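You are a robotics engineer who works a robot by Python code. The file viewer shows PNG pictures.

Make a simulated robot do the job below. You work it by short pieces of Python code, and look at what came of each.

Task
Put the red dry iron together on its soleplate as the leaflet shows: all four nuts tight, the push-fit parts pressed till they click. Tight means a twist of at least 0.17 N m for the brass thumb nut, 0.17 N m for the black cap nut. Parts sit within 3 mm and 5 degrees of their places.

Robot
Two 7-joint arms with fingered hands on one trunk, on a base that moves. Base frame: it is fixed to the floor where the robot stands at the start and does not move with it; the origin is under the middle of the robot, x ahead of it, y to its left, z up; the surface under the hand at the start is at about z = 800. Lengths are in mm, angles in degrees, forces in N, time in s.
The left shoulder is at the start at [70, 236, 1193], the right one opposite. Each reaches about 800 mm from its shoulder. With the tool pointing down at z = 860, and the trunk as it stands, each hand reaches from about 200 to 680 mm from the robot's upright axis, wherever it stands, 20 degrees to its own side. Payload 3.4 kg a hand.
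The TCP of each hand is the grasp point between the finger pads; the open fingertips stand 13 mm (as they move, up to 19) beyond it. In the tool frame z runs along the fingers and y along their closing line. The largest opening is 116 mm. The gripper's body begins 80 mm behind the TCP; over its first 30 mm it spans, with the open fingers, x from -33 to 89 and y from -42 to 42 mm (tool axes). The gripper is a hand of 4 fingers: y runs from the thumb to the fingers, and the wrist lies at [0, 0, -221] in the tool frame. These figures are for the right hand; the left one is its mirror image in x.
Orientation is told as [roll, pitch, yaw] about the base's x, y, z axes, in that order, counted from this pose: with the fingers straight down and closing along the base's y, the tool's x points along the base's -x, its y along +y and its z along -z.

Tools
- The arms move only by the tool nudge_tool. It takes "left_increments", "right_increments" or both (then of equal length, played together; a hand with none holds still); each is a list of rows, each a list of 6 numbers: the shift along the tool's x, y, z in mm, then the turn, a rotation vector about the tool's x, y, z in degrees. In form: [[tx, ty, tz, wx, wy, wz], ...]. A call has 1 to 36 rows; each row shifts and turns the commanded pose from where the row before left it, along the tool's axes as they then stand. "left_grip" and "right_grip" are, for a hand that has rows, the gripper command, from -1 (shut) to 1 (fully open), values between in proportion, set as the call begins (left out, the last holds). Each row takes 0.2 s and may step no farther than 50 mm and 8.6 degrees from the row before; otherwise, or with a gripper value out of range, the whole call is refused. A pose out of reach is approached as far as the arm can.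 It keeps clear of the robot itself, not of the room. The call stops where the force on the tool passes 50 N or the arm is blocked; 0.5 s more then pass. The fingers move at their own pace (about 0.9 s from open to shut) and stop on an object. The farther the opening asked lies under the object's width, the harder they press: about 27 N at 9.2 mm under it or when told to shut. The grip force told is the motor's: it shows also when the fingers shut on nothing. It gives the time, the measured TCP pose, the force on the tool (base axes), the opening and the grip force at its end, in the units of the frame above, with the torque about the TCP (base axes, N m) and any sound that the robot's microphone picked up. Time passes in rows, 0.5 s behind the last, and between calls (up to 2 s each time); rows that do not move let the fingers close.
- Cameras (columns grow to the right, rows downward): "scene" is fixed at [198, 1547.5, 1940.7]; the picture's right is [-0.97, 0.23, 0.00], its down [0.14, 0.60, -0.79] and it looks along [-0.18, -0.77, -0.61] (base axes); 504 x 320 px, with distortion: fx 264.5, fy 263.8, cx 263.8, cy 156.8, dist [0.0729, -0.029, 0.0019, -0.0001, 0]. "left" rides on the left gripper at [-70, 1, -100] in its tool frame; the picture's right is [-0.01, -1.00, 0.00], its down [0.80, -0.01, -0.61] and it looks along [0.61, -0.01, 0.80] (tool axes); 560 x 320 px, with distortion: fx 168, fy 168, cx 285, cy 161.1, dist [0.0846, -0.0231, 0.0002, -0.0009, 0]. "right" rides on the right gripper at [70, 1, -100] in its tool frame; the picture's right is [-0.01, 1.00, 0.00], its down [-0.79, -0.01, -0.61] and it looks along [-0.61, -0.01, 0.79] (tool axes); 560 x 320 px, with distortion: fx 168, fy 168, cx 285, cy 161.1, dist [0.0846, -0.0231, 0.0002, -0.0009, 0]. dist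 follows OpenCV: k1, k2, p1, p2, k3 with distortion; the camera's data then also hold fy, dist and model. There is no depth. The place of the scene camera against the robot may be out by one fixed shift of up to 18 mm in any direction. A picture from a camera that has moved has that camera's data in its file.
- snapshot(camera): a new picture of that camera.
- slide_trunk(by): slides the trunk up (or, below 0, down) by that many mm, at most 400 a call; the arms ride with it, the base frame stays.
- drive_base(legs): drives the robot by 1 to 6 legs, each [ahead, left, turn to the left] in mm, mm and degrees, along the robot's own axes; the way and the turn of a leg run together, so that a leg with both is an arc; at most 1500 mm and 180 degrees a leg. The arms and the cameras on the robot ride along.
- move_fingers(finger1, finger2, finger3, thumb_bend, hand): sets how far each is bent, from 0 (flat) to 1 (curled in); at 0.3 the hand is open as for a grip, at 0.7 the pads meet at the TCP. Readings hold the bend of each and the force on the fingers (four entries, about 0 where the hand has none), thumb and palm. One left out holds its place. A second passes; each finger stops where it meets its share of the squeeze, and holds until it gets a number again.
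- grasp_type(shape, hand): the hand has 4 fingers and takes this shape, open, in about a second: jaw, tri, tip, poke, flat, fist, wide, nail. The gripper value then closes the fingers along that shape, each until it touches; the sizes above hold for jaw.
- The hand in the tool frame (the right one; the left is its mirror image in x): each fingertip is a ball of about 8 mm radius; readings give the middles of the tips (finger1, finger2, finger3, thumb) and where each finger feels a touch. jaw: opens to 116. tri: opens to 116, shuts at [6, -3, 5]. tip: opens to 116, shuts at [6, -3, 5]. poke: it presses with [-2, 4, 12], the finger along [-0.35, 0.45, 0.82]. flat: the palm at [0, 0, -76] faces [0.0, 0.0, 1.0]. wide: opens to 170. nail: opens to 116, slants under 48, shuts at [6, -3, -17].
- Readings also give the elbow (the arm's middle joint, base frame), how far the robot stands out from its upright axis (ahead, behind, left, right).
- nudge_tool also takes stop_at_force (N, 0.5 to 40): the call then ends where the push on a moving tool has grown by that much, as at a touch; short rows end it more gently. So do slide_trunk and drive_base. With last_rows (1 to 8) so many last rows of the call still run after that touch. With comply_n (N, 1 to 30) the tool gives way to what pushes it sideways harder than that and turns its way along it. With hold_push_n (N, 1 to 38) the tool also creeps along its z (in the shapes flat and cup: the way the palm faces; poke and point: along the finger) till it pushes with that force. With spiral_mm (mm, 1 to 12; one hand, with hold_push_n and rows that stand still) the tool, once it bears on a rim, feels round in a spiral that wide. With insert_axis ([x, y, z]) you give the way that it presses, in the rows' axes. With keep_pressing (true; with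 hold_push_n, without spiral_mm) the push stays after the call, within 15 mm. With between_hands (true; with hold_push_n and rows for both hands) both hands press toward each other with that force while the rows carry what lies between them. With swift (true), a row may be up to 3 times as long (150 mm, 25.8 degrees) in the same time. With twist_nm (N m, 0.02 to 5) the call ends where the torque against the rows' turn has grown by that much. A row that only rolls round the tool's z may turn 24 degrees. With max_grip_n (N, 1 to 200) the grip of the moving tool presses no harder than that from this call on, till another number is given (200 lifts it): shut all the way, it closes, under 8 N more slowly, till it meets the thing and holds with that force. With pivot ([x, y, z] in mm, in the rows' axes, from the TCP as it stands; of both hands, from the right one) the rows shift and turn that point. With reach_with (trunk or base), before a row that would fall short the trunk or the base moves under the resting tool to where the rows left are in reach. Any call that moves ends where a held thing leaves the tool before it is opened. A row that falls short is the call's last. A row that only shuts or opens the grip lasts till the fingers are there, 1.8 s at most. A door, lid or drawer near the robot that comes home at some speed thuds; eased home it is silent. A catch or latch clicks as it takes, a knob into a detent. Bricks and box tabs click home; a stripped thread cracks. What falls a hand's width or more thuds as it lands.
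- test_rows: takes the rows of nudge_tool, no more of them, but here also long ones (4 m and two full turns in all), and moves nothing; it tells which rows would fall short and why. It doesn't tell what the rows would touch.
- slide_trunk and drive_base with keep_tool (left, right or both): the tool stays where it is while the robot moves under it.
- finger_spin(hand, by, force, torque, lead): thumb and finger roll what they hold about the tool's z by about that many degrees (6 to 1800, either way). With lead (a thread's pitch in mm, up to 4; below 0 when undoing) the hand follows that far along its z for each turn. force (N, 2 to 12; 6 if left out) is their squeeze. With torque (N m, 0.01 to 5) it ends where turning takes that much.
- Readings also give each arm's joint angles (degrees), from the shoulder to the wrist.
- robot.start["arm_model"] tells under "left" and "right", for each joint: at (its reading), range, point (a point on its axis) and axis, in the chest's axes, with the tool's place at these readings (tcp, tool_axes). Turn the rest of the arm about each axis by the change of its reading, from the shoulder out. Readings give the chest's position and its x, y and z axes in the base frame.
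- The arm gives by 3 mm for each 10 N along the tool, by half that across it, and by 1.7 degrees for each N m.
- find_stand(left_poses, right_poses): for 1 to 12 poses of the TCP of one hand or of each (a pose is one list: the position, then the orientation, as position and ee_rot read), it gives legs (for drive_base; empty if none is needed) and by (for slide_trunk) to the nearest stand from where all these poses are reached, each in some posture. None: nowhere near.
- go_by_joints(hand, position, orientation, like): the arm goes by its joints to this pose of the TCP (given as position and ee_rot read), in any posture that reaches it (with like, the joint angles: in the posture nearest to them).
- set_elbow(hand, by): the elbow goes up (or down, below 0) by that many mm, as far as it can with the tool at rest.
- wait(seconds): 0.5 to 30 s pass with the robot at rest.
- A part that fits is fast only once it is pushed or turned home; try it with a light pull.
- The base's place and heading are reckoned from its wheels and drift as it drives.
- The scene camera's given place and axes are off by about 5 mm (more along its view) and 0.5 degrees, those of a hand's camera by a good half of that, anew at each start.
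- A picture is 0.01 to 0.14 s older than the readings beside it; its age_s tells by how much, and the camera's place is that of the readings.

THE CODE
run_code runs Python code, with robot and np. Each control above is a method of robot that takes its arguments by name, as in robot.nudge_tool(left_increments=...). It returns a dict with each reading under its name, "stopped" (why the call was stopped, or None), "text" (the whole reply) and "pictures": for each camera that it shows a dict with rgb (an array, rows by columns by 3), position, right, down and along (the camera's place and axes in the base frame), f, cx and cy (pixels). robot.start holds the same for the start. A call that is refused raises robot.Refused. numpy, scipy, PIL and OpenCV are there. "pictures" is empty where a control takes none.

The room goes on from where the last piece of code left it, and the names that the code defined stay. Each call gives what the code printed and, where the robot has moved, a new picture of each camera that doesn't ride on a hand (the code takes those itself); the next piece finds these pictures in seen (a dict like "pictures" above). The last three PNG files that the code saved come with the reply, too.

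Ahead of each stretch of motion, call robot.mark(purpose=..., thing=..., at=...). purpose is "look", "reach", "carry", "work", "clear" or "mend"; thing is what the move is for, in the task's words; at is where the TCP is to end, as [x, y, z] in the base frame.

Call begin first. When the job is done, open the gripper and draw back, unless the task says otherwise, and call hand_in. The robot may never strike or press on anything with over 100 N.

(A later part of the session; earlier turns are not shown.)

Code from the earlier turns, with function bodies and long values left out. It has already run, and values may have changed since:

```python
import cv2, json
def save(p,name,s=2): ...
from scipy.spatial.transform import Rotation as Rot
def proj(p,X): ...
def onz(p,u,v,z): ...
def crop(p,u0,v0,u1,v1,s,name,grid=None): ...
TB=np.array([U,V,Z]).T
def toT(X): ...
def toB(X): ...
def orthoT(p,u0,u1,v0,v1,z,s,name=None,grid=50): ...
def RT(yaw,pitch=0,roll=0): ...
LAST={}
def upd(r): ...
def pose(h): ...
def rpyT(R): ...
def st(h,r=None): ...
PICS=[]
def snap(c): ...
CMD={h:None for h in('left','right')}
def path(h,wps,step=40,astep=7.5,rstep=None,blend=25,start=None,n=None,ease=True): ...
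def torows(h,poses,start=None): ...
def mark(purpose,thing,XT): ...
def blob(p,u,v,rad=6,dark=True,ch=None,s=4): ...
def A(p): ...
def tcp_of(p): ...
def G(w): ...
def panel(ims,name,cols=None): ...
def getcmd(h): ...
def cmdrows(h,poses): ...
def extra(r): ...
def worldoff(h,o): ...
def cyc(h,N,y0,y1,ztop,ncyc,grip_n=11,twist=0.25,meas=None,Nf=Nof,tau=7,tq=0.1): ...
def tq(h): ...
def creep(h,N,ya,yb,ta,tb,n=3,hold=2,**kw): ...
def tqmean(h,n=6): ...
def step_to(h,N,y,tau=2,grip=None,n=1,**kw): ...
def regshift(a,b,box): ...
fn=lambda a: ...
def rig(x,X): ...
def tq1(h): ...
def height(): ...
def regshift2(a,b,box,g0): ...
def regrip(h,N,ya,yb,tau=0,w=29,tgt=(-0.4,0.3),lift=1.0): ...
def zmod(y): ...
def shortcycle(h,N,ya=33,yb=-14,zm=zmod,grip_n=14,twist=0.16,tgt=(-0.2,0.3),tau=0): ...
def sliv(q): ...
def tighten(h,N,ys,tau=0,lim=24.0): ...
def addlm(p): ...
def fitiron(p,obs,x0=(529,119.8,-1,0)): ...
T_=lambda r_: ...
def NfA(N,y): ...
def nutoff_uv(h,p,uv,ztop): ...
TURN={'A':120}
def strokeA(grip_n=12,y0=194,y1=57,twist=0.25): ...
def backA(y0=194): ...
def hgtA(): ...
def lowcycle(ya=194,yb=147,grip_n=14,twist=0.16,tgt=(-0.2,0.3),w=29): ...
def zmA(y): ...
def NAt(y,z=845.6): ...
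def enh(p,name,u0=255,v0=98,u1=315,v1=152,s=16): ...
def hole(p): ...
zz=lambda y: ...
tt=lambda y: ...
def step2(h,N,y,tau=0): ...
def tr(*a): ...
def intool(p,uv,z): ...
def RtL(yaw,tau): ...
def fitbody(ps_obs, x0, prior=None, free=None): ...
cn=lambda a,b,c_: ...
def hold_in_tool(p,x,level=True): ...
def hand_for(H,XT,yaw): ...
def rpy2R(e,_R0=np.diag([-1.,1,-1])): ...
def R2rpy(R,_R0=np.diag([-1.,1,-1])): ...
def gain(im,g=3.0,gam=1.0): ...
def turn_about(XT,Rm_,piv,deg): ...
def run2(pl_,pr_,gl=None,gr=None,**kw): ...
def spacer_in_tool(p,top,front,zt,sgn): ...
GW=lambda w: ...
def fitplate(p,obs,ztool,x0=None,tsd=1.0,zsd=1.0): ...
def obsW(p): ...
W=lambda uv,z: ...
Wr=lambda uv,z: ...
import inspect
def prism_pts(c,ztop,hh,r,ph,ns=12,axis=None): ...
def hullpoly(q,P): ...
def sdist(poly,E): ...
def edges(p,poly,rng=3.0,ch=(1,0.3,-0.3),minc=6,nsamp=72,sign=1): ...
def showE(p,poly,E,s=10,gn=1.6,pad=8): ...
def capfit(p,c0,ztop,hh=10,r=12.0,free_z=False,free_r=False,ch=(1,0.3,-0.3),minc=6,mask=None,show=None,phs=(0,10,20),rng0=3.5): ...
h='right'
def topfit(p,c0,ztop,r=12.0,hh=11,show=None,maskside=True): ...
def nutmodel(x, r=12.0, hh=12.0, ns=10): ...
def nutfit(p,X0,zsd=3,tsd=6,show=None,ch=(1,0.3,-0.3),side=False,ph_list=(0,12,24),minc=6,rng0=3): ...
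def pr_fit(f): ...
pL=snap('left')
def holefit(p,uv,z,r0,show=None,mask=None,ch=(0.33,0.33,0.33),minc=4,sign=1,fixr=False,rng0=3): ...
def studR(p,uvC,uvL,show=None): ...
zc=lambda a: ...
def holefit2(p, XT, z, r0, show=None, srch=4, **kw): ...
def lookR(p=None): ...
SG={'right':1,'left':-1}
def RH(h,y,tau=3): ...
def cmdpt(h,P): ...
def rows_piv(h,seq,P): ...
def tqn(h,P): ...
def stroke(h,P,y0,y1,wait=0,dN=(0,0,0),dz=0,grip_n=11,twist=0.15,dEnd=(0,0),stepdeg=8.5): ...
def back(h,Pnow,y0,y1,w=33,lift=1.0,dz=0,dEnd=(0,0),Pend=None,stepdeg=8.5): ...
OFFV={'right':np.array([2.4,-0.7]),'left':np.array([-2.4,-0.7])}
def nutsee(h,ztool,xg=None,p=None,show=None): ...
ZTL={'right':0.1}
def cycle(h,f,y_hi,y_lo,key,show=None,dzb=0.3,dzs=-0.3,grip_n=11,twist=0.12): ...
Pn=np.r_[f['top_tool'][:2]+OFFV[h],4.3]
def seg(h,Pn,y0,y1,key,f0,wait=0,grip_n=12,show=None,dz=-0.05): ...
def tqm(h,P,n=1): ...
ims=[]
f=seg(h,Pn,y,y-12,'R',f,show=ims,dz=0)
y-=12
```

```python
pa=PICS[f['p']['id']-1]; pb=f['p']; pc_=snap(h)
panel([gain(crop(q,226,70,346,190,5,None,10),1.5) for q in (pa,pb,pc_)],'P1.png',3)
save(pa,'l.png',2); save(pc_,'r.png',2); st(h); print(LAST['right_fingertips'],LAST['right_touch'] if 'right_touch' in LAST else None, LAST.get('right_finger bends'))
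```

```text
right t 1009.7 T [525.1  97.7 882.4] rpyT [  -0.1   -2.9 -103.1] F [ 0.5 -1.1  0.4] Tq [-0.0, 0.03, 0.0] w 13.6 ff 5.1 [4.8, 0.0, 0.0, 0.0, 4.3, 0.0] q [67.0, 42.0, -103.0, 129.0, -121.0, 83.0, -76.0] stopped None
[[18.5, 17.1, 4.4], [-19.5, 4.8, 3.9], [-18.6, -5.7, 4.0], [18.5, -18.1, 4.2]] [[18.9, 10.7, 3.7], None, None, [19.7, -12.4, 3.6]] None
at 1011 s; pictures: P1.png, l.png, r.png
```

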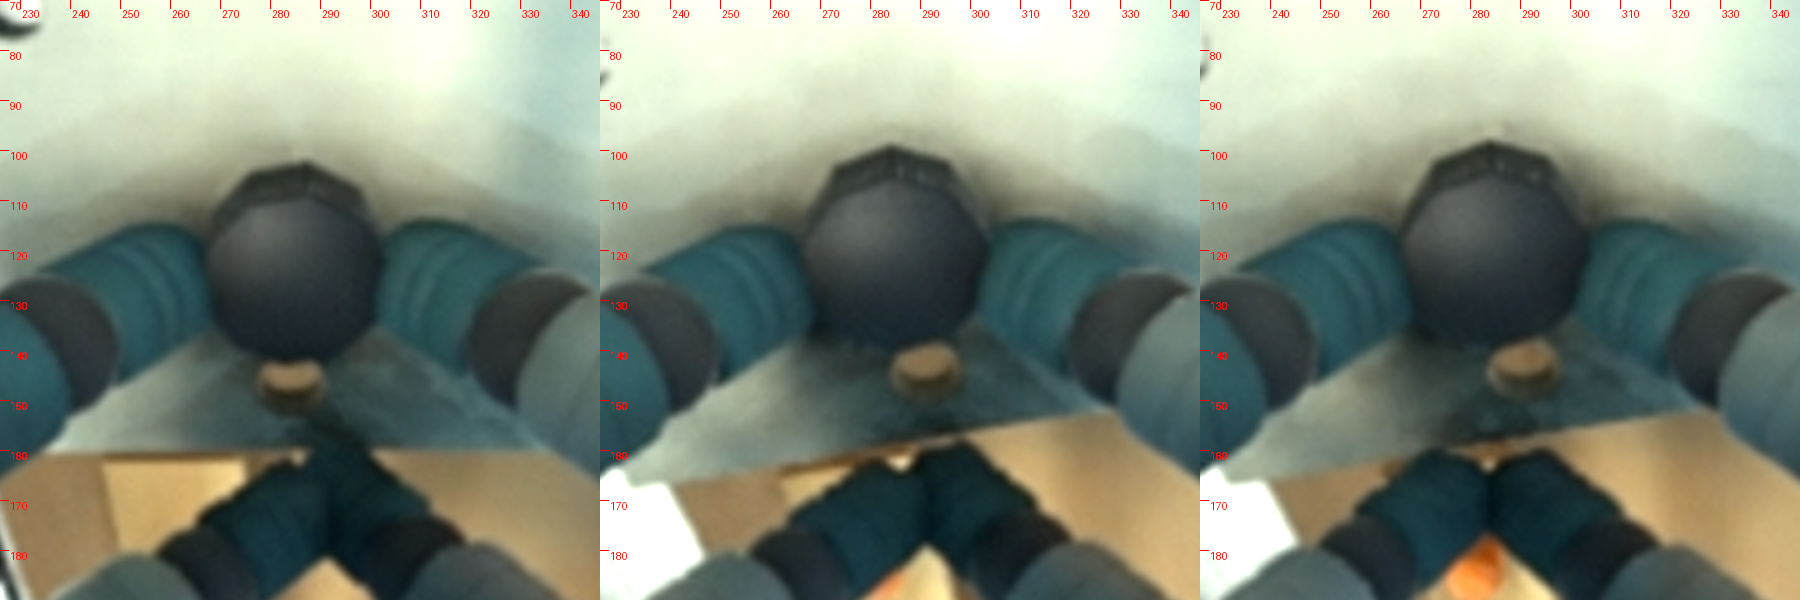

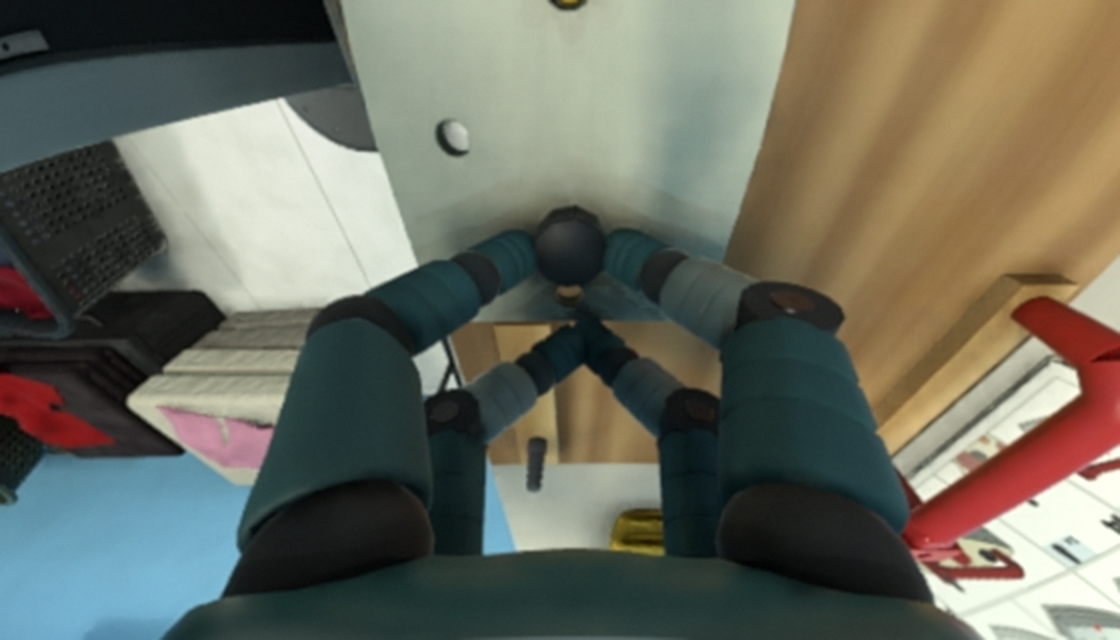

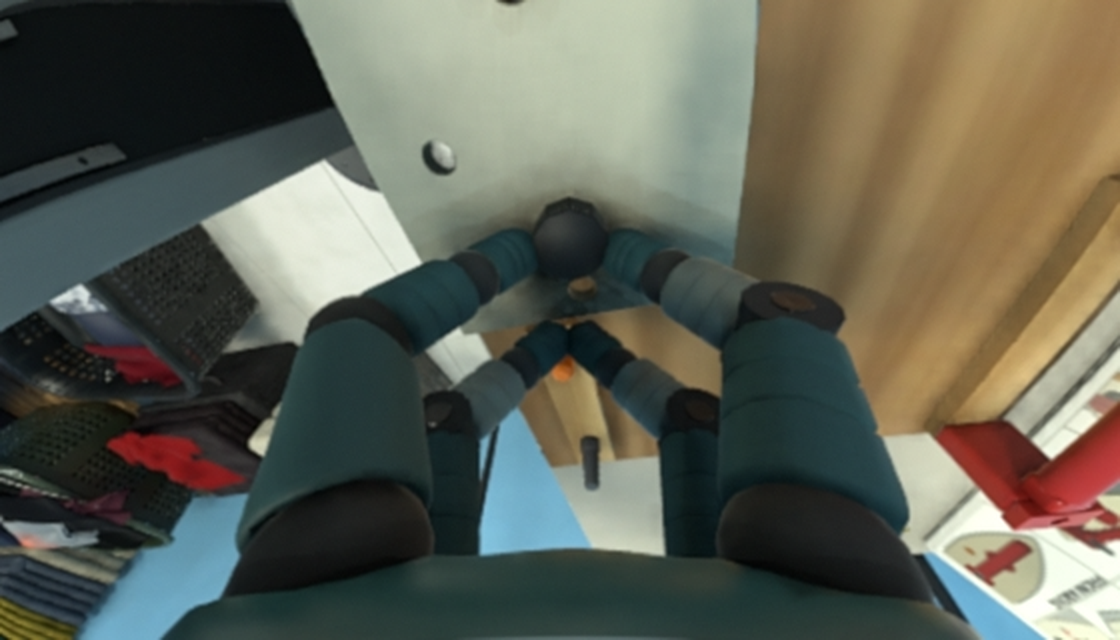

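```python
OFFV['right']=np.array([1.3,-1.0]); OFFV['left']=np.array([-1.3,-0.8])
def nutsee(h,ztool,xg=17.8,p=None,show=None):
    p=p or snap(h); t,R=tcp_of(p); best=None
    for dx in (0,-1.8,1.8,3.4,-3.4):
        ims_=[]; f=nutfit(p,toT(t+R@[(xg+dx)*SG[h],0.5,ztool]),show=ims_,ch=(0.3,0.4,0.3),tsd=1.5,zsd=1.5,ph_list=(0,12,24))
        if best is None or f['score']<best[0]['score']: best=(f,ims_)
        if f['cost']<0.016 and f['n']>50: break
    f=best[0]
    if show is not None: show+=best[1]
    f['p']=p; f['yaw']=rpyT(R)[2]
    print('   nut tool',np.round(f['top_tool'],1).tolist(),'tilt',np.round(f['x'][3:5],1).tolist(),'phase',round(f['x'][5],1),'rel',round((f['x'][5]-f['yaw'])%36,1),f['cost'],f['n'])
    return f
src=inspect.getsource(nutfit).replace("return dict(x=x,","return dict(n=len(E),score=(c_+0.01)/len(E),x=x,").replace("c_=s_.cost/(len(E1)+len(E2))","c_=s_.cost/(len(E1)+len(E2))").replace("if best is None or c_<best[0]:","if best is None or (c_+0.01)/(len(E1)+len(E2))<(best[0]+0.01)/len(best[2]):")
exec(src)
ims=[]; f=nutsee(h,3.0,xg=20.5,p=pc_,show=ims)
Pn=np.r_[f['top_tool'][:2]+OFFV[h],4.3]; rel=(f['x'][5]-f['yaw'])%36; dy=(rel+18)%36-18   # turn the hand by dy to face two flats
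ycur=rpyT(getcmd(h)[1])[2]; print(Pn,ycur,dy)
def recentre(h,Pn,y0,y1,w=31,dz=0):
    N0_=cmdpt(h,Pn); Pe=np.array([19.2*SG[h],0,4.3]); n=max(2,int(np.ceil(abs(y1-y0)/8))); poses=[getcmd(h)]
    for k in range(1,n+1):
        R_=RH(h,y0+(y1-y0)*k/n); poses.append((toB(N0_+[0,0,dz*k/n])-R_@(Pn+(Pe-Pn)*k/n),R_))
    r=upd(robot.nudge_tool(**{h+'_increments':torows(h,poses,start=getcmd(h)),h+'_grip':G(w)})); CMD[h]=None; st(h); extra(r)
y=ycur+dy+3; recentre(h,Pn,ycur,y)
f=nutsee(h,3.0,show=ims); panel(ims,'P1.png',2); print(LAST['right_fingertips'])
```

```text
nut tool [20.8, 0.1, 1.8] tilt [-0.3, -1.1] phase 7.5 rel 2.5 0.014 67
[22.1 -0.9  4.3] -102.99440964292431 2.536561432918049
right t 1012.3 T [525.9 100.9 882. ] rpyT [ -0.2  -2.9 -97.7] F [-1.1  0.1  0.3] Tq [0.01, 0.0, 0.02] w 31.1 ff 0.1 [0.1, 0.0, 0.0, 0.1, 0.1, 0.0] q [67.0, 42.0, -103.0, 129.0, -121.0, 82.0, -80.0] stopped None
   nut tool [17.3, 1.7, 2.7] tilt [-0.4, -0.6] phase 6.3 rel 32.1 0.01 78
[[19.3, 23.4, 4.5], [-18.2, 23.3, 4.0], [-18.9, -23.3, 5.0], [18.8, -22.5, 5.5]]
at 1012 s; pictures: scene, P1.png
```

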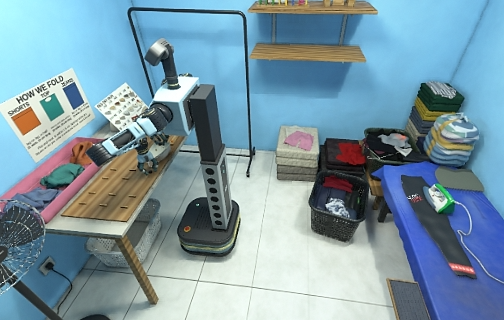

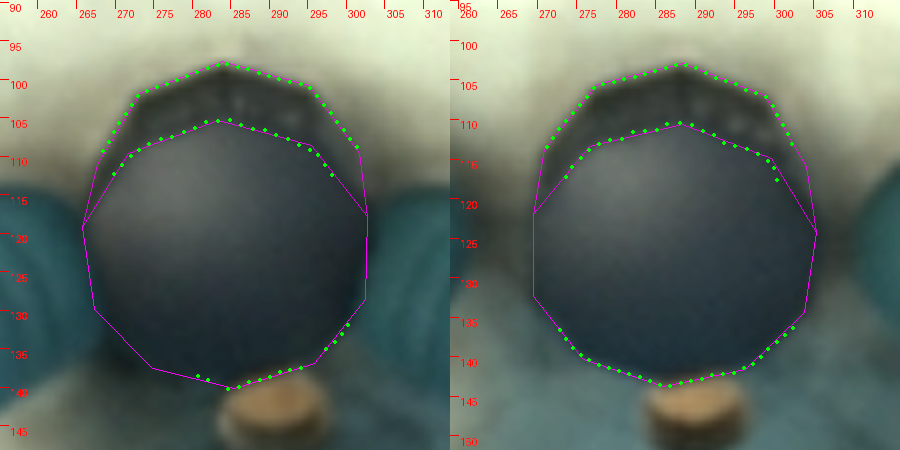

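```python
Pn=np.r_[f['top_tool'][:2]+OFFV[h],4.3]
r=upd(robot.nudge_tool(right_increments=[[0]*6]*3,right_grip=-1,max_grip_n=200)); CMD[h]=None; st(h); extra(r); print(LAST['right_touch'])
def tstep(h,Pn,dy,zt=2.8):
    pc,Rc=getcmd(h); Rn_=TB@Rot.from_euler('z',-dy,degrees=True).as_matrix()@TB.T@Rc
    rows=torows(h,[(pc+Rc@Pn-Rn_@Pn,Rn_)]*3,start=(pc,Rc))
    r=upd(robot.nudge_tool(**{h+'_increments':rows})); CMD[h]=None; extra(r); t,R=pose(h); r_=R@Pn/1000; Fm=np.array(LAST[h+'_mean force'])
    T0=float((np.array(LAST[h+'_torque'])-np.cross(r_,Fm))[2])
    print('yaw',round(rpyT(R)[2],1),'torque',round(T0,3),'F',toT(Fm),'ff',LAST[h+'_finger forces'],LAST[h+'_touch'],r['stopped'])
    return T0,nutsee(h,zt)
f=nutsee(h,2.8)
for k in range(3):
    T0,f=tstep(h,Pn,5)
    if T0>0.17: break
```

```text
right t 1015.0 T [525.2  99.5 881.8] rpyT [ -0.1  -3.1 -97.7] F [-0.1 -0.6  0.8] Tq [-0.11, -0.05, 0.02] w 12.3 ff 27.0 [23.5, 0.2, 0.0, 0.1, 26.8, 0.0] q [67.0, 42.0, -104.0, 129.0, -121.0, 82.0, -80.0] stopped None
[[20.3, 12.6, 3.1], None, None, [19.3, -10.3, 1.6]]
   nut tool [20.5, 2.0, 1.4] tilt [-0.4, 0.3] phase 7.5 rel 33.2 0.015 63
yaw -102.6 torque 0.072 F [ -2.8 -13.1   3.1] ff [24.0, 0.1, 0.0, 0.0, 25.6, 0.1] [[20.4, 10.6, 2.0], None, None, [19.7, -8.8, 1.6]] None
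<string>:13: RuntimeWarning: divide by zero encountered in scalar divide
<string>:13: RuntimeWarning: invalid value encountered in scalar divide
   nut tool [25.3, 1.3, 0.2] tilt [-0.7, -0.7] phase 8.6 rel 3.2 0.027 66
yaw -107.5 torque 0.089 F [ -4.  -17.7   3.7] ff [21.4, 0.0, 0.0, 0.1, 25.8, 0.0] [[21.4, 9.9, 1.8], None, None, [20.4, -7.3, 1.8]] None
   nut tool [25.4, -1.6, 2.9] tilt [-21.2, -13.4] phase 10.8 rel 10.4 0.069 41
yaw -112.6 torque -0.005 F [ -3.4 -13.2   2.8] ff [0.1, 0.0, 0.0, 0.1, 15.3, 0.0] [None, None, None, [20.8, -1.0, 1.3]] None
   nut tool [14.7, 1.4, 3.2] tilt [1.6, 0.8] phase 33.8 rel 2.4 0.038 23
at 1023 s; pictures: scene
```

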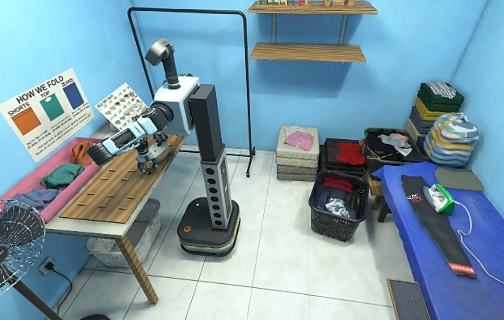

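```python
n=len(PICS); panel([gain(crop(q,226,60,346,180,3.7,None,10),1.5) for q in PICS[n-5:n]],'P1.png',5)
p=snap(h); save(p,'r.png',2); st(h); print(LAST['right_fingertips'])
```

```text
right t 1023.3 T [521.6  97.9 883.1] rpyT [   0.    -3.  -112.6] F [ -2.6 -12.8   2.7] Tq [-0.03, -0.01, -0.05] w 0.0 ff 26.9 [0.1, 0.0, 0.0, 0.1, 15.3, 0.0] q [65.0, 42.0, -101.0, 129.0, -121.0, 84.0, -66.0] stopped None
[[19.3, 7.0, 4.9], [-19.0, 4.1, 5.7], [-18.7, -5.3, 6.3], [17.6, -0.7, 2.0]]
at 1023 s; pictures: r.png
```

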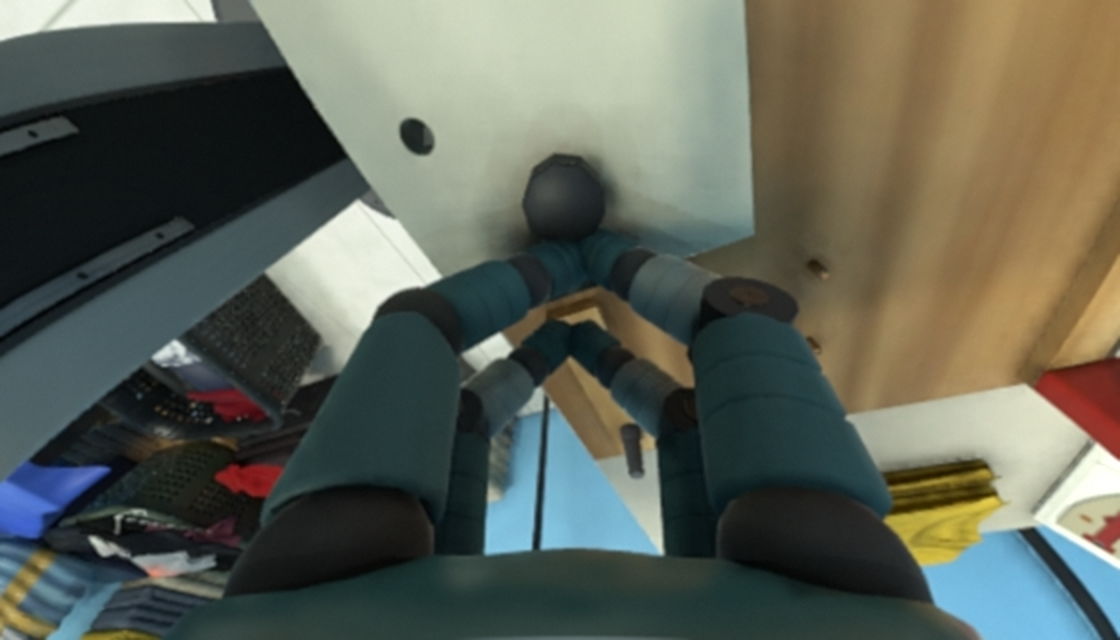

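```python
ids=[p['id'] for p in PICS[-7:]]; print(ids)
panel([gain(crop(PICS[i],236,70,336,170,4.5,None,10),1.5) for i in ids[1:]],'Q1.png',3)
pL2=snap('left'); panel([gain(crop(q,200,0,440,160,3.7,None,10),1.3) for q in (pL,pL2)],'Q2.png',2)
for q in (pL,pL2):
    print(blob(q,286,106,24))
```

```text
[497, 498, 499, 500, 501, 502, 503]
(284.7968770411563, 103.20339144088061)
(273.4364016013351, 108.97734531199985)
at 1023 s; pictures: Q1.png, Q2.png
```

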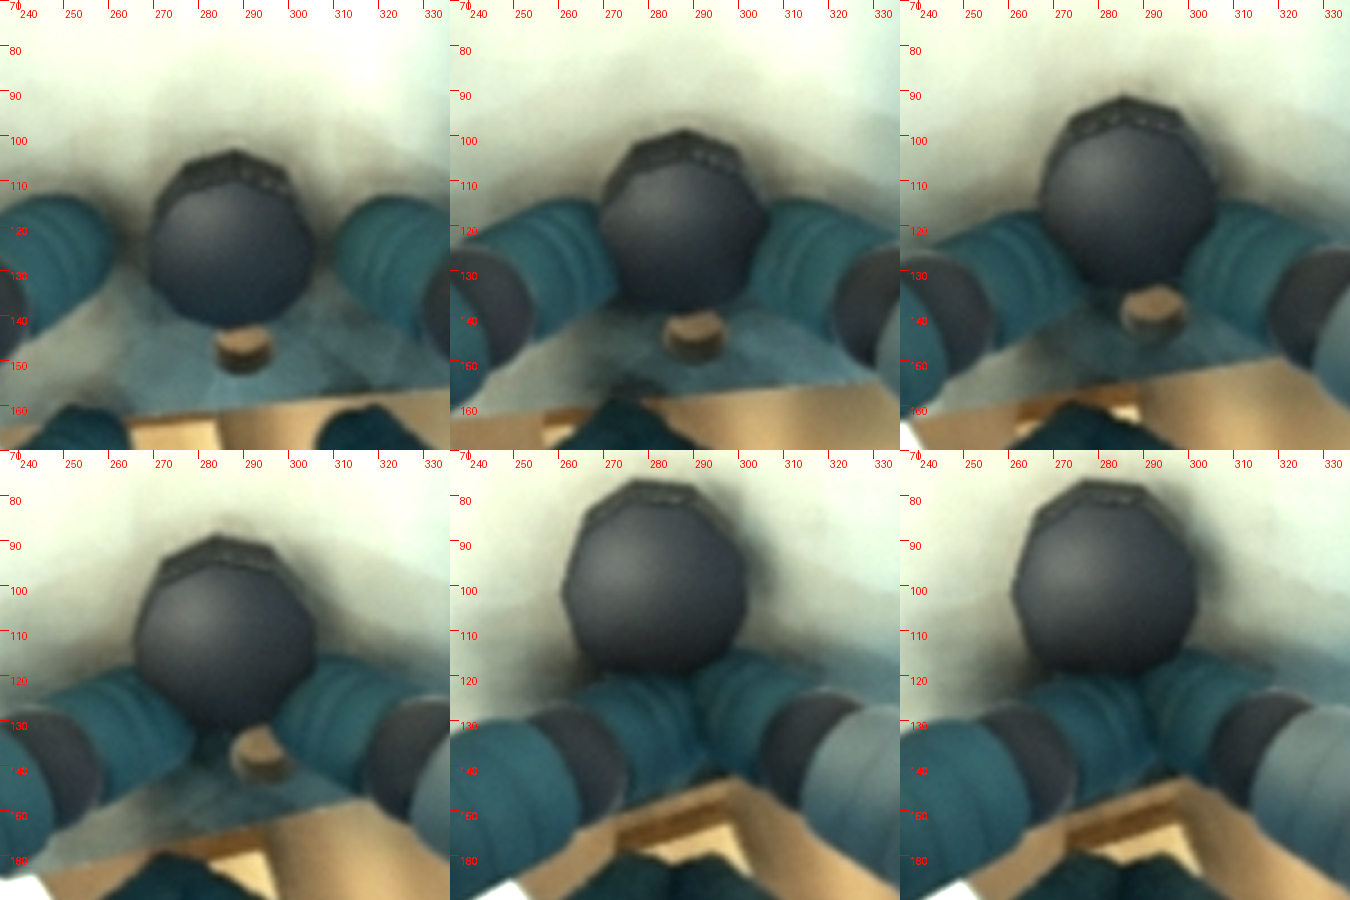

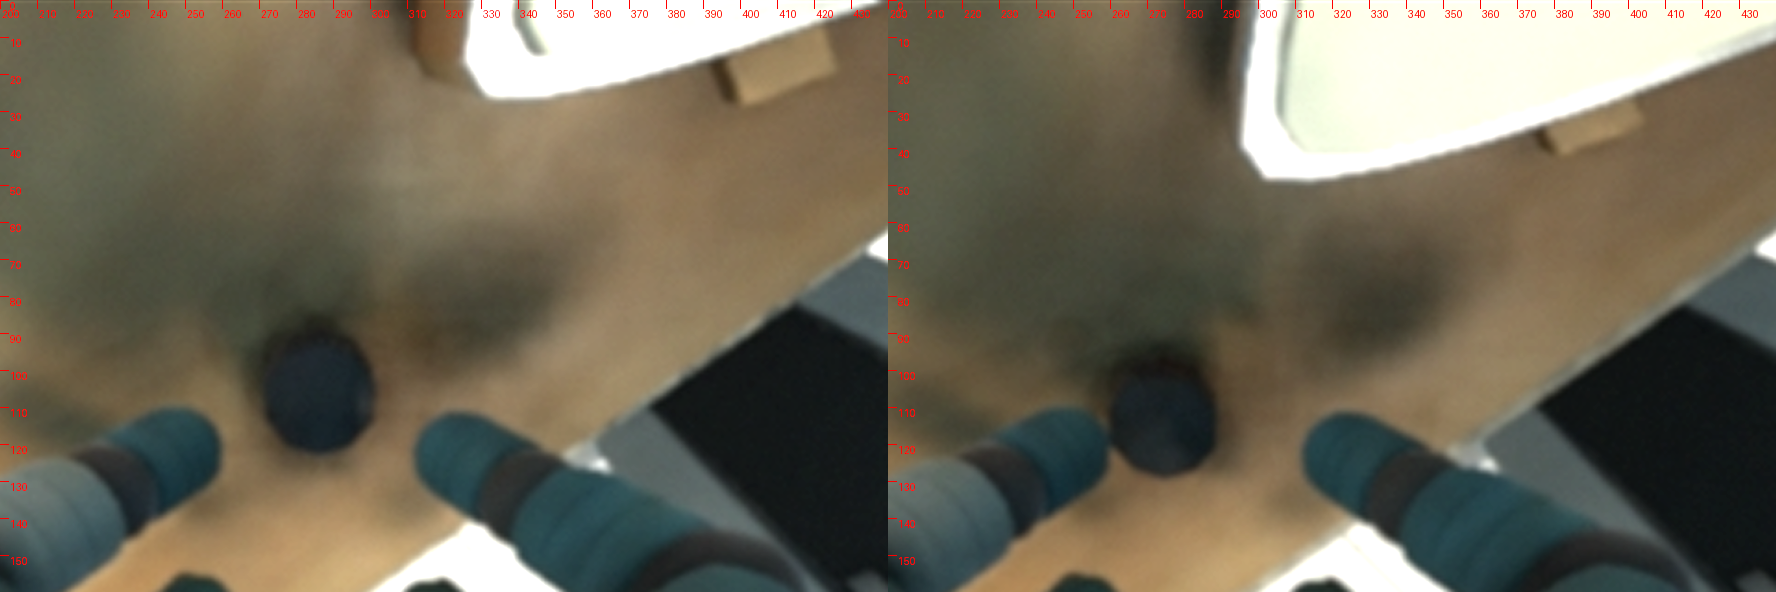

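```python
ims=[]; t,R=tcp_of(p); uvn=(282,101); X=toT(onz(A(p),*uvn,880.0)); f=nutfit(p,X,show=ims,ch=(0.3,0.4,0.3),tsd=1.5,zsd=2,side=True); pr_fit(f)
ZP=867.0
l=holefit(p,(208,68),ZP,4.8,ims); print(l, l[:2]-f['x'][:2]); panel(ims,'P1.png',2)
orthoT(A(p),440,620,60,240,ZP,4,'P2.png',grid=20)
orthoT(A(pL2),460,600,260,400,ZP,5,'P3.png',grid=20)
```

```text
top [530.8, 130.8, 883.5] tilt [-7.0, 3.9] ph 7.4 bottom [530.0, 129.4, 871.6] | tool top [35.2, -1.3, -1.1] bot [34.1, -1.5, 10.8] 0.032
[496.9 159.    4.6] [-33.9  28.2]
at 1023 s; pictures: P1.png, P2.png, P3.png
```

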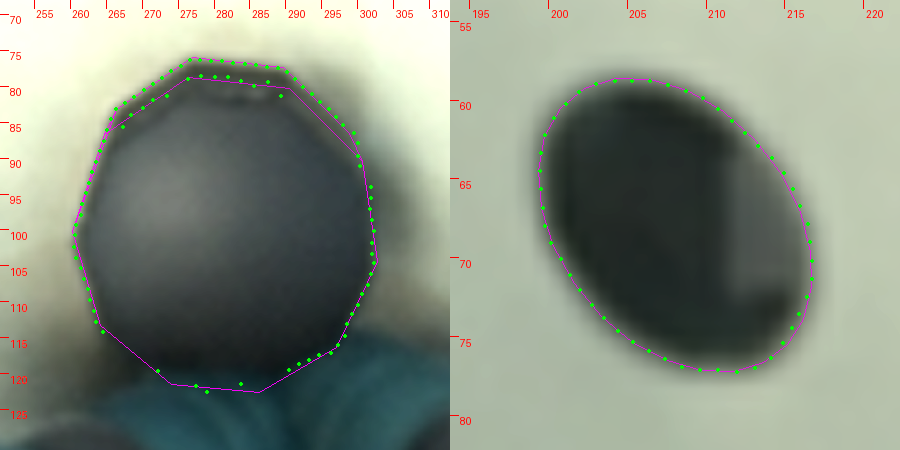

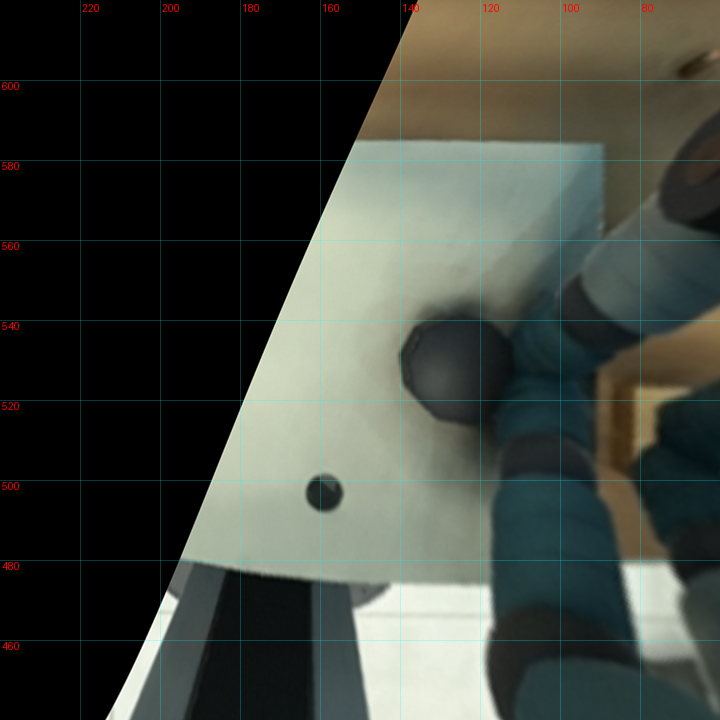

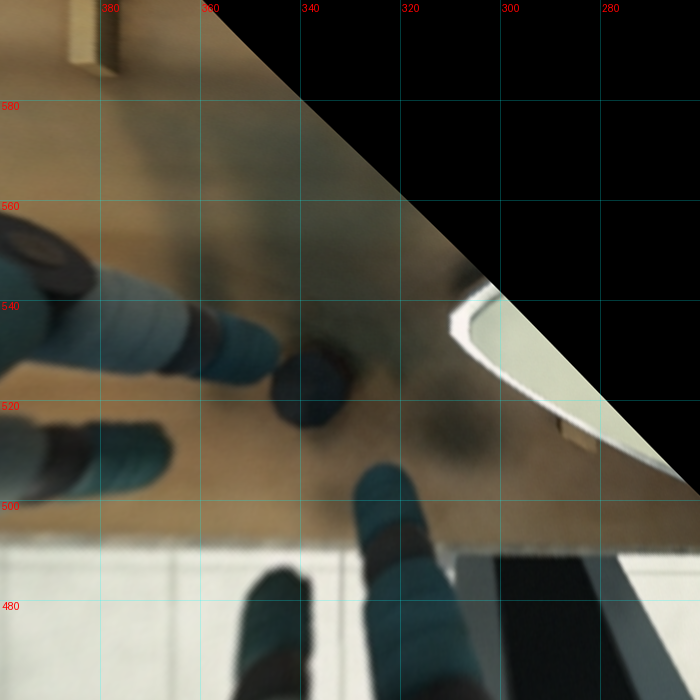

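```python
h='right'; P0=np.array([19.2,0,4.3]); Nc=cmdpt(h,P0); print(Nc)
t,R=pose(h); pc,Rc=getcmd(h); flex=np.array(LAST['right_mean force'])*0.15   # the arm has given way by about this much
Nn=toT(pc+flex+Rc@[34.8+1.8,-1.4-1.0,4.3]); Nn[2]=Nc[2]+0.6; print(Nn)
RT1=RH(h,-98.6,6)
pr_=[(pc,Rc)]*4+[(toB(Nc+(Nn-Nc)*f_+[0,0,1.0*np.sin(np.pi*f_)])-RH(h,-112.6+14*f_,3+3*f_)@P0,RH(h,-112.6+14*f_,3+3*f_)) for f_ in (0.15,0.35,0.55,0.75,0.9,1.0)]
RLs=RT(0,0,-8); XLs=np.array([534,258,890.])
pl_=path('left',[([500,352,890],RtL(-38,2)),([525,290,902],RT(-12,0,-5)),(XLs,RLs)],n=10)
mark('mend','black cap nut',toT(pr_[-1][0]))
tx=robot.test_rows(left_increments=cmdrows('left',pl_),right_increments=cmdrows('right',pr_)); print(tx['text'][:600])
```

```text
[529.5 119.7 877.2]
[533.4 134.7 877.8]
every row is in reach
left fingertips at the last pose, as now bent (base frame): [[617.0, 72.0, 883.0], [582.0, 86.0, 882.0], [564.0, 39.0, 890.0], [599.0, 26.0, 890.0]]
right fingertips at the last pose, as now bent (base frame): [[555.0, -59.0, 876.0], [534.0, -91.0, 880.0], [526.0, -87.0, 879.0], [547.0, -57.0, 879.0]]
at 1023 s; pictures: scene
```

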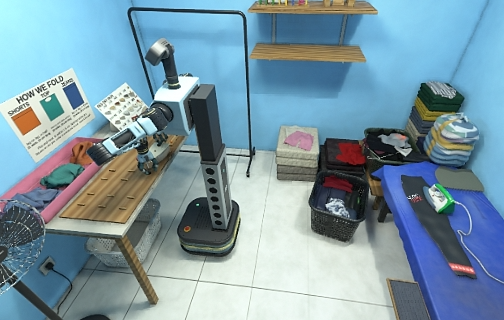

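```python
r=upd(robot.nudge_tool(left_increments=cmdrows('left',pl_),right_increments=torows('right',pr_,start=getcmd('right')),left_grip=G(2),right_grip=G(33))); CMD['left']=pl_[-1]; CMD['right']=None; st('left'); st('right'); extra(r)
ims=[]; f=nutsee('right',2.8,show=ims); pL3=snap('left'); panel(ims,'P1.png',1); save(pL3,'l.png',2); save(f['p'],'r.png',2)
```

```text
left t 1027.2 T [533.4 258.7 888.7] rpyT [-7.9  0.1  0.1] F [ 0.  -0.1  0.6] Tq [-0.02, 0.02, -0.02] w 0.1 ff 15.4 [0.0, 0.1, 0.1, 0.0, 0.1, 0.0] q [64.0, 37.0, -99.0, 126.0, -121.0, 75.0, 3.0] stopped None
right t 1027.2 T [530.8 117.1 885. ] rpyT [ -0.1  -6.  -98.4] F [-0.5 -1.3  1.6] Tq [0.01, -0.02, -0.01] w 32.4 ff 0.1 [0.1, 0.0, 0.0, 0.0, 0.1, 0.0] q [68.0, 35.0, -102.0, 124.0, -119.0, 86.0, -78.0] stopped None
   nut tool [12.6, -0.5, 4.2] tilt [-11.0, 2.6] phase 8.2 rel 34.6 0.034 70
at 1029 s; pictures: scene, P1.png, l.png, r.png
```

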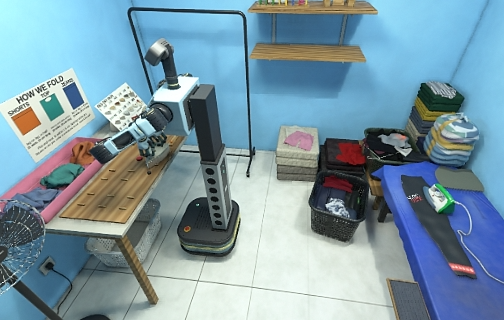

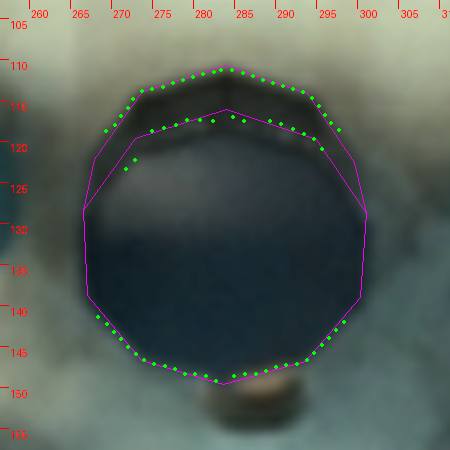

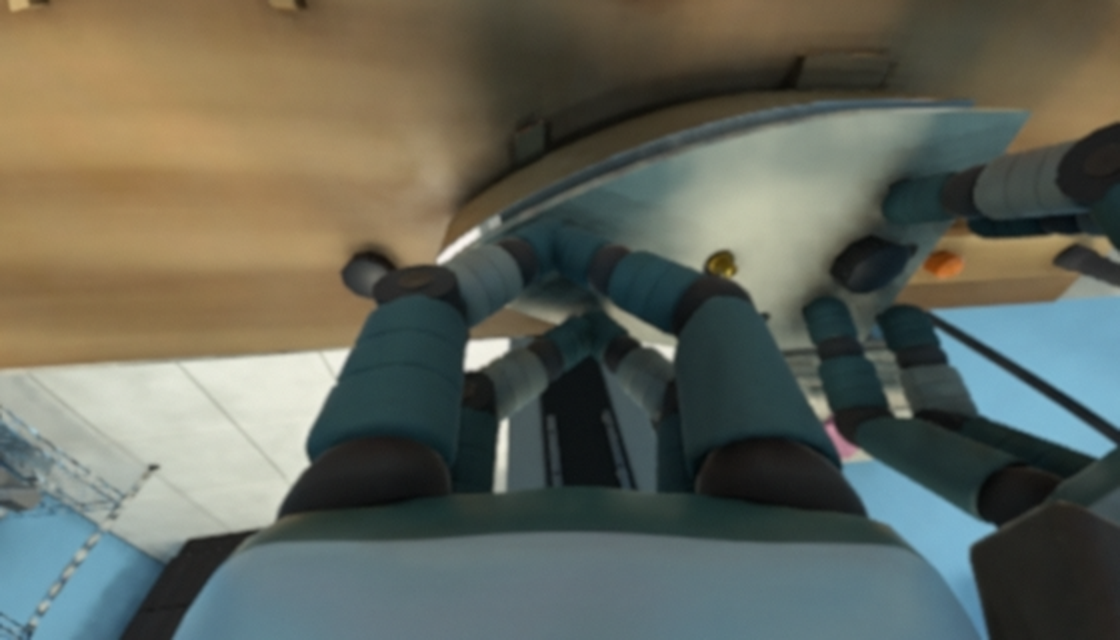

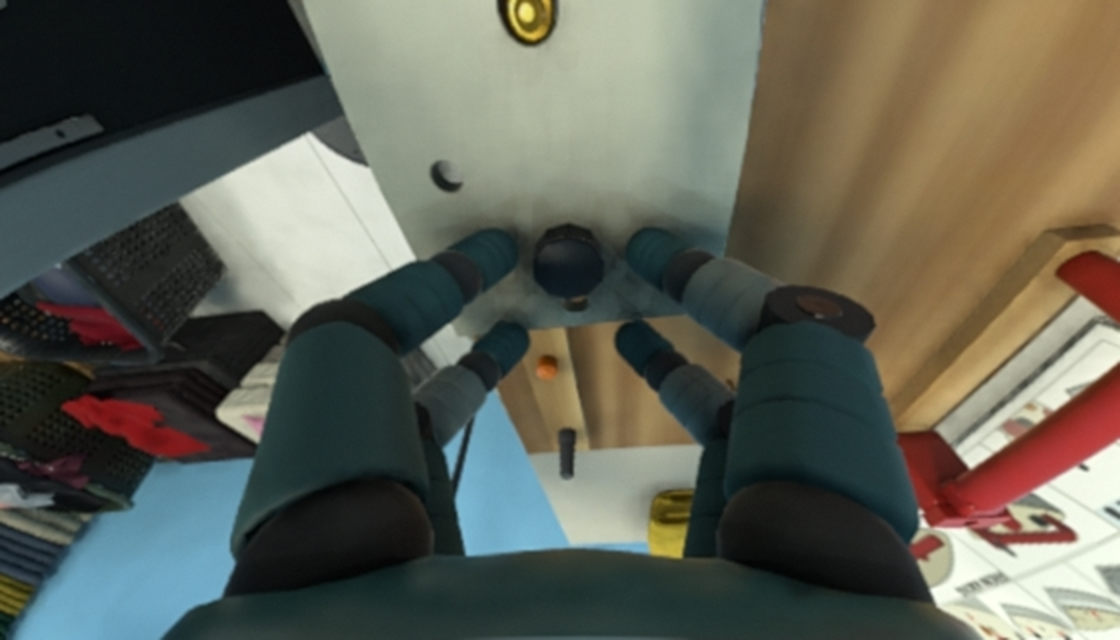

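```python
mark('work','white top plate (hold the iron down)',[534,258,880])
Rl_=pose('left')[1]; ax=(Rl_.T@np.array([0,0,-1.])).tolist()
try:
    r=upd(robot.nudge_tool(left_increments=[[0]*6]*8,hold_push_n=22,keep_pressing=True,insert_axis=ax))
except robot.Refused as e:
    print('refused',e); r=upd(robot.nudge_tool(left_increments=[[0]*6]*8,hold_push_n=22,keep_pressing=True))
CMD['left']=None; st('left'); extra(r); print(LAST['left_touch'],LAST['left_fingertips'])
ims=[]; f=nutsee('right',3.5,xg=12,show=ims); pL3=snap('left'); panel(ims+[gain(crop(pL3,395,85,505,185,4.5,None,10),1.5)],'P1.png',2)
```

```text
left t 1031.2 T [534.1 252.1 882.5] rpyT [-8.5 -0.9 -0.5] F [ -1.9 -10.5  29.3] Tq [-0.66, -0.64, -0.27] w 0.1 ff 15.1 [0.0, 0.0, 0.1, 0.0, 0.0, 0.0] q [64.0, 36.0, -99.0, 125.0, -123.0, 74.0, 2.0] stopped None
[[-17.5, 51.8, 1.9], [18.5, 54.2, 0.2], [18.5, -53.9, 1.3], [-17.3, -51.2, 2.4]] [[-18.5, 5.5, 5.3], [18.3, -2.9, 0.9], [19.4, -10.0, 6.2], [-17.5, -1.2, -0.6]]
   nut tool [13.3, -0.1, 4.4] tilt [-1.3, 0.1] phase 6.8 rel 33.1 0.014 76
at 1032 s; pictures: scene, P1.png
```

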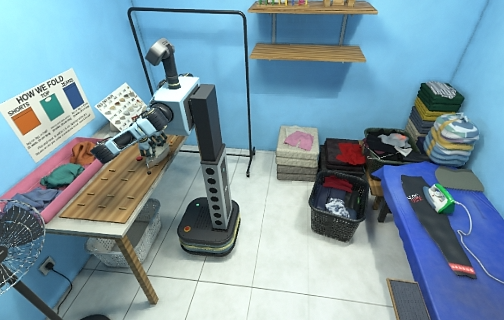

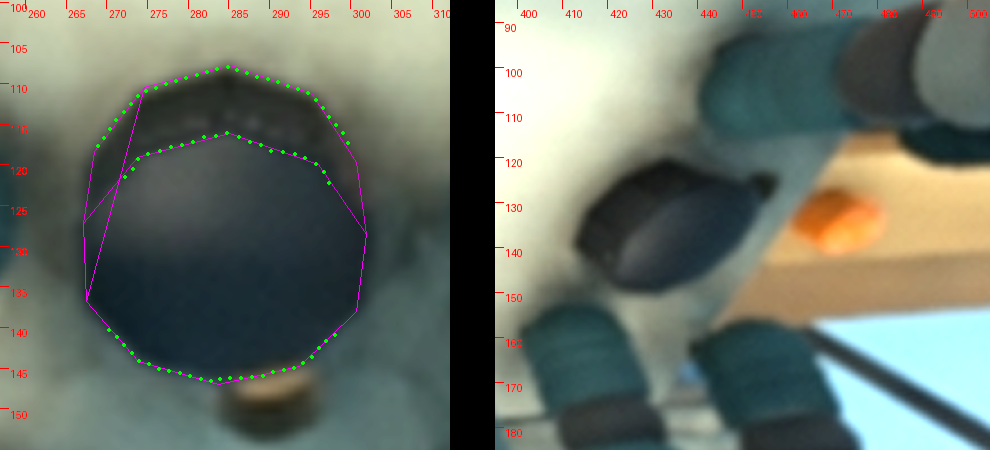

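```python
h='right'
def relmove(h,d_tool,dz=0,dyaw=0,P=None,grip=None,n=2,hold=0,**kw):
    pc,Rc=getcmd(h); P=np.array([19.2*SG[h],0,4.3]) if P is None else P; d=Rc@np.array([d_tool[0],d_tool[1],0.]); d[2]=dz; poses=[]
    for k in range(1,n+1):
        Rn_=Rot.from_euler('z',dyaw*k/n,degrees=True).as_matrix()@Rc; poses.append((pc+Rc@P+d*k/n-Rn_@P,Rn_))
    a={h+'_increments':torows(h,poses+[poses[-1]]*hold,start=(pc,Rc))}
    if grip is not None: a[h+'_grip']=grip
    r=upd(robot.nudge_tool(**a,**kw)); CMD[h]=None; st(h); extra(r); return r
mark('mend','black cap nut',toT(pose(h)[0])+[0,-3.5,-1])
relmove(h,[13.3-16.7,-0.1-0.9],dz=-1.0,dyaw=-1.5,n=2)
ims=[]; f=nutsee('right',3.2,xg=16.7,show=ims); print(proj(A(f['p']),toB(f['x'][:3])),proj(A(f['p']),toB(f['B'])),LAST['right_touch']); st('left')
panel(ims+[gain(crop(f['p'],236,80,336,180,4.5,None,10),1.5)],'P1.png',2)
```

```text
right t 1033.2 T [528.5 111.3 883.7] rpyT [   0.    -5.8 -100. ] F [-0.2 -0.1  5.3] Tq [0.17, 0.03, -0.03] w 32.6 ff 0.0 [0.0, 0.0, 0.1, 0.1, 0.0, 0.1] q [67.0, 36.0, -102.0, 125.0, -119.0, 86.0, -77.0] stopped None
   nut tool [17.7, 0.9, 3.2] tilt [-0.7, -1.0] phase 7.6 rel 35.6 0.014 79
[285.8 127.5] [286.1 118.4] [None, None, None, [20.8, -1.0, 1.3]]
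left t 1033.2 T [534.  252.1 882.4] rpyT [-8.5 -0.9 -0.5] F [ -0.6 -10.8  29.6] Tq [-0.63, -0.59, -0.3] w 0.1 ff 15.0 [0.0, 0.0, 0.0, 0.1, 0.0, 0.0] q [64.0, 36.0, -99.0, 125.0, -123.0, 74.0, 2.0] stopped None
at 1033 s; pictures: scene, P1.png
```

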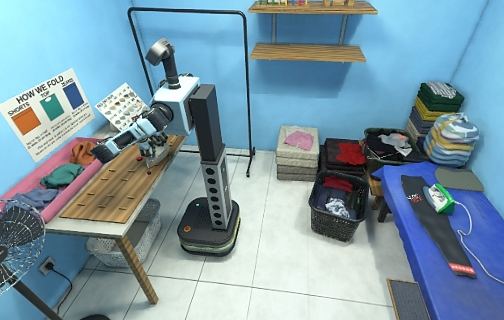

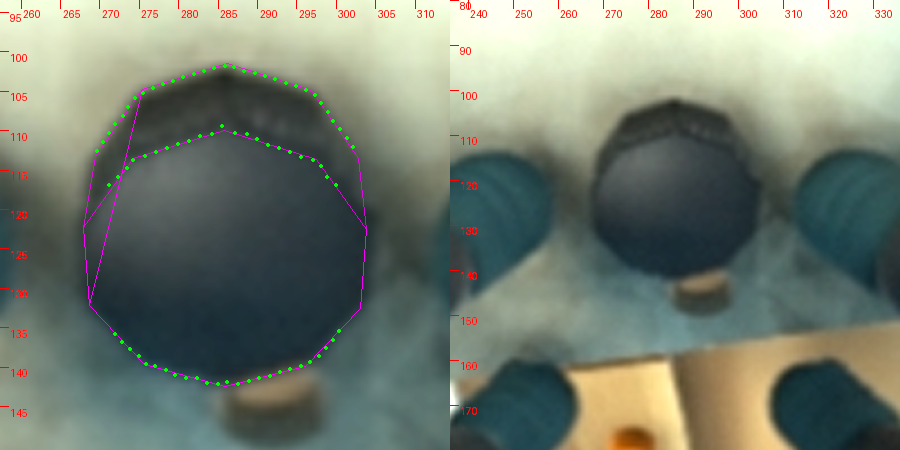

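```python
relmove(h,[0.8,0],dz=1.2,n=1)
f=nutsee('right',3.2,xg=16.9); print(proj(A(f['p']),toB(f['x'][:3])))
def hardclose(h,gn=200):
    LAST.pop(h+'_touch',None)
    r=upd(robot.nudge_tool(**{h+'_increments':[[0]*6]*3,h+'_grip':-1},max_grip_n=gn)); CMD[h]=None; st(h); extra(r); print('meanF',toT(LAST[h+'_mean force']),LAST.get(h+'_touch'),LAST[h+'_fingertips'])
assert abs(f['top_tool'][0]-16.9)<0.9
hardclose(h); ims=[]; f=nutsee('right',3.0,xg=16.9,show=ims); print(proj(A(f['p']),toB(f['x'][:3])))
panel(ims+[gain(crop(f['p'],236,80,336,180,4.5,None,10),1.5)],'P1.png',2)
```

```text
right t 1035.8 T [528.3 111.3 883.8] rpyT [   0.    -5.8 -100. ] F [0.4 0.8 4.1] Tq [0.1, 0.02, 0.04] w 32.6 ff 0.1 [0.1, 0.0, 0.0, 0.0, 0.0, 0.0] q [67.0, 36.0, -102.0, 125.0, -119.0, 86.0, -77.0] stopped None
   nut tool [17.6, 1.0, 3.2] tilt [-0.9, -0.6] phase 8.6 rel 0.6 0.012 78
[286.  127.6]
right t 1038.7 T [528.6 115.6 884.2] rpyT [   0.1   -6.2 -100. ] F [ 0.7 -0.8  0.3] Tq [-0.04, -0.07, 0.01] w 14.2 ff 16.0 [22.3, 0.0, 0.1, 0.0, 22.5, 0.0] q [67.0, 35.0, -102.0, 124.0, -119.0, 87.0, -76.0] stopped None
meanF [-0.2 -0.5  1. ] [[16.4, 11.5, 4.6], None, None, [17.0, -11.9, 2.4]] [[18.8, 16.0, 3.8], [-18.8, 7.2, 5.2], [-18.9, -8.4, 5.0], [19.1, -16.3, 4.2]]
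   nut tool [14.2, 0.6, 3.6] tilt [-1.5, -0.3] phase 7.4 rel 35.3 0.012 73
[285.5 132. ]
at 1039 s; pictures: scene, P1.png
```

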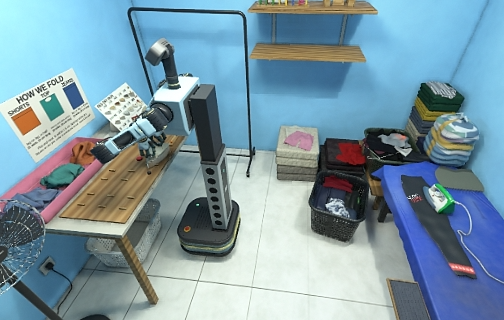

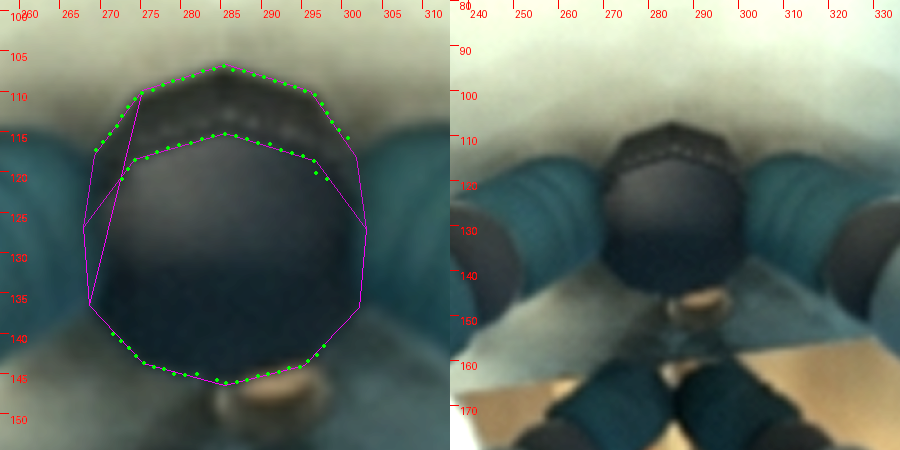

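```python
pa=PICS[f['p']['id']-1]; pb=f['p']
def shift(pa,pb,u,v,r=10):
    a=pa['rgb'].astype(np.float32).mean(2); b=pb['rgb'].astype(np.float32).mean(2); s=4
    T_=cv2.resize(a[v-r:v+r,u-r:u+r],None,fx=s,fy=s,interpolation=cv2.INTER_CUBIC); I=cv2.resize(b[v-r-8:v+r+8,u-r-8:u+r+8],None,fx=s,fy=s,interpolation=cv2.INTER_CUBIC)
    m=cv2.matchTemplate(I,T_,cv2.TM_CCOEFF_NORMED); j,i=np.unravel_index(np.argmax(m),m.shape); return (i/s-8,j/s-8,round(float(m.max()),2))
save(pa,'l.png',2); save(pb,'r.png',2)
for nm,(u,v) in dict(lamphole=(219,84),striphandle=(530,125),sleeve=(286,222),tub=(60,30),jig=(176,66)).items(): print(nm,shift(pa,pb,u,v))
pL4=snap('left'); 
for nm,(u,v) in dict(nut=(432,135),lamp=(471,134),jig=(420,35),cap2=(183,135),rfinger=(415,165),shaft=(360,132)).items(): print('left cam',nm,shift(pL3,pL4,u,v))
st('left')
```

```text
lamphole (np.float64(0.75), np.float64(5.5), 0.97)
striphandle (np.float64(-1.5), np.float64(0.5), 0.98)
sleeve (np.float64(-0.25), np.float64(0.75), 1.0)
tub (np.float64(-4.25), np.float64(-2.25), 0.28)
jig (np.float64(-2.0), np.float64(0.0), 0.99)
left cam nut (np.float64(1.5), np.float64(0.75), 0.96)
left cam lamp (np.float64(8.0), np.float64(8.0), 0.49)
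left cam jig (np.float64(1.0), np.float64(1.25), 0.98)
left cam cap2 (np.float64(2.75), np.float64(-1.75), 0.97)
left cam rfinger (np.float64(6.0), np.float64(-5.0), 0.4)
left cam shaft (np.float64(1.75), np.float64(0.0), 1.0)
left t 1038.7 T [536.  254.4 884.1] rpyT [-8.1 -0.7 -0.2] F [ 0.4 -5.7 20.1] Tq [0.09, -0.37, -0.11] w 0.1 ff 15.2 [0.1, 0.0, 0.0, 0.0, 0.0, 0.0] q [64.0, 36.0, -99.0, 125.0, -123.0, 75.0, 2.0] stopped None
at 1039 s; pictures: l.png, r.png
```

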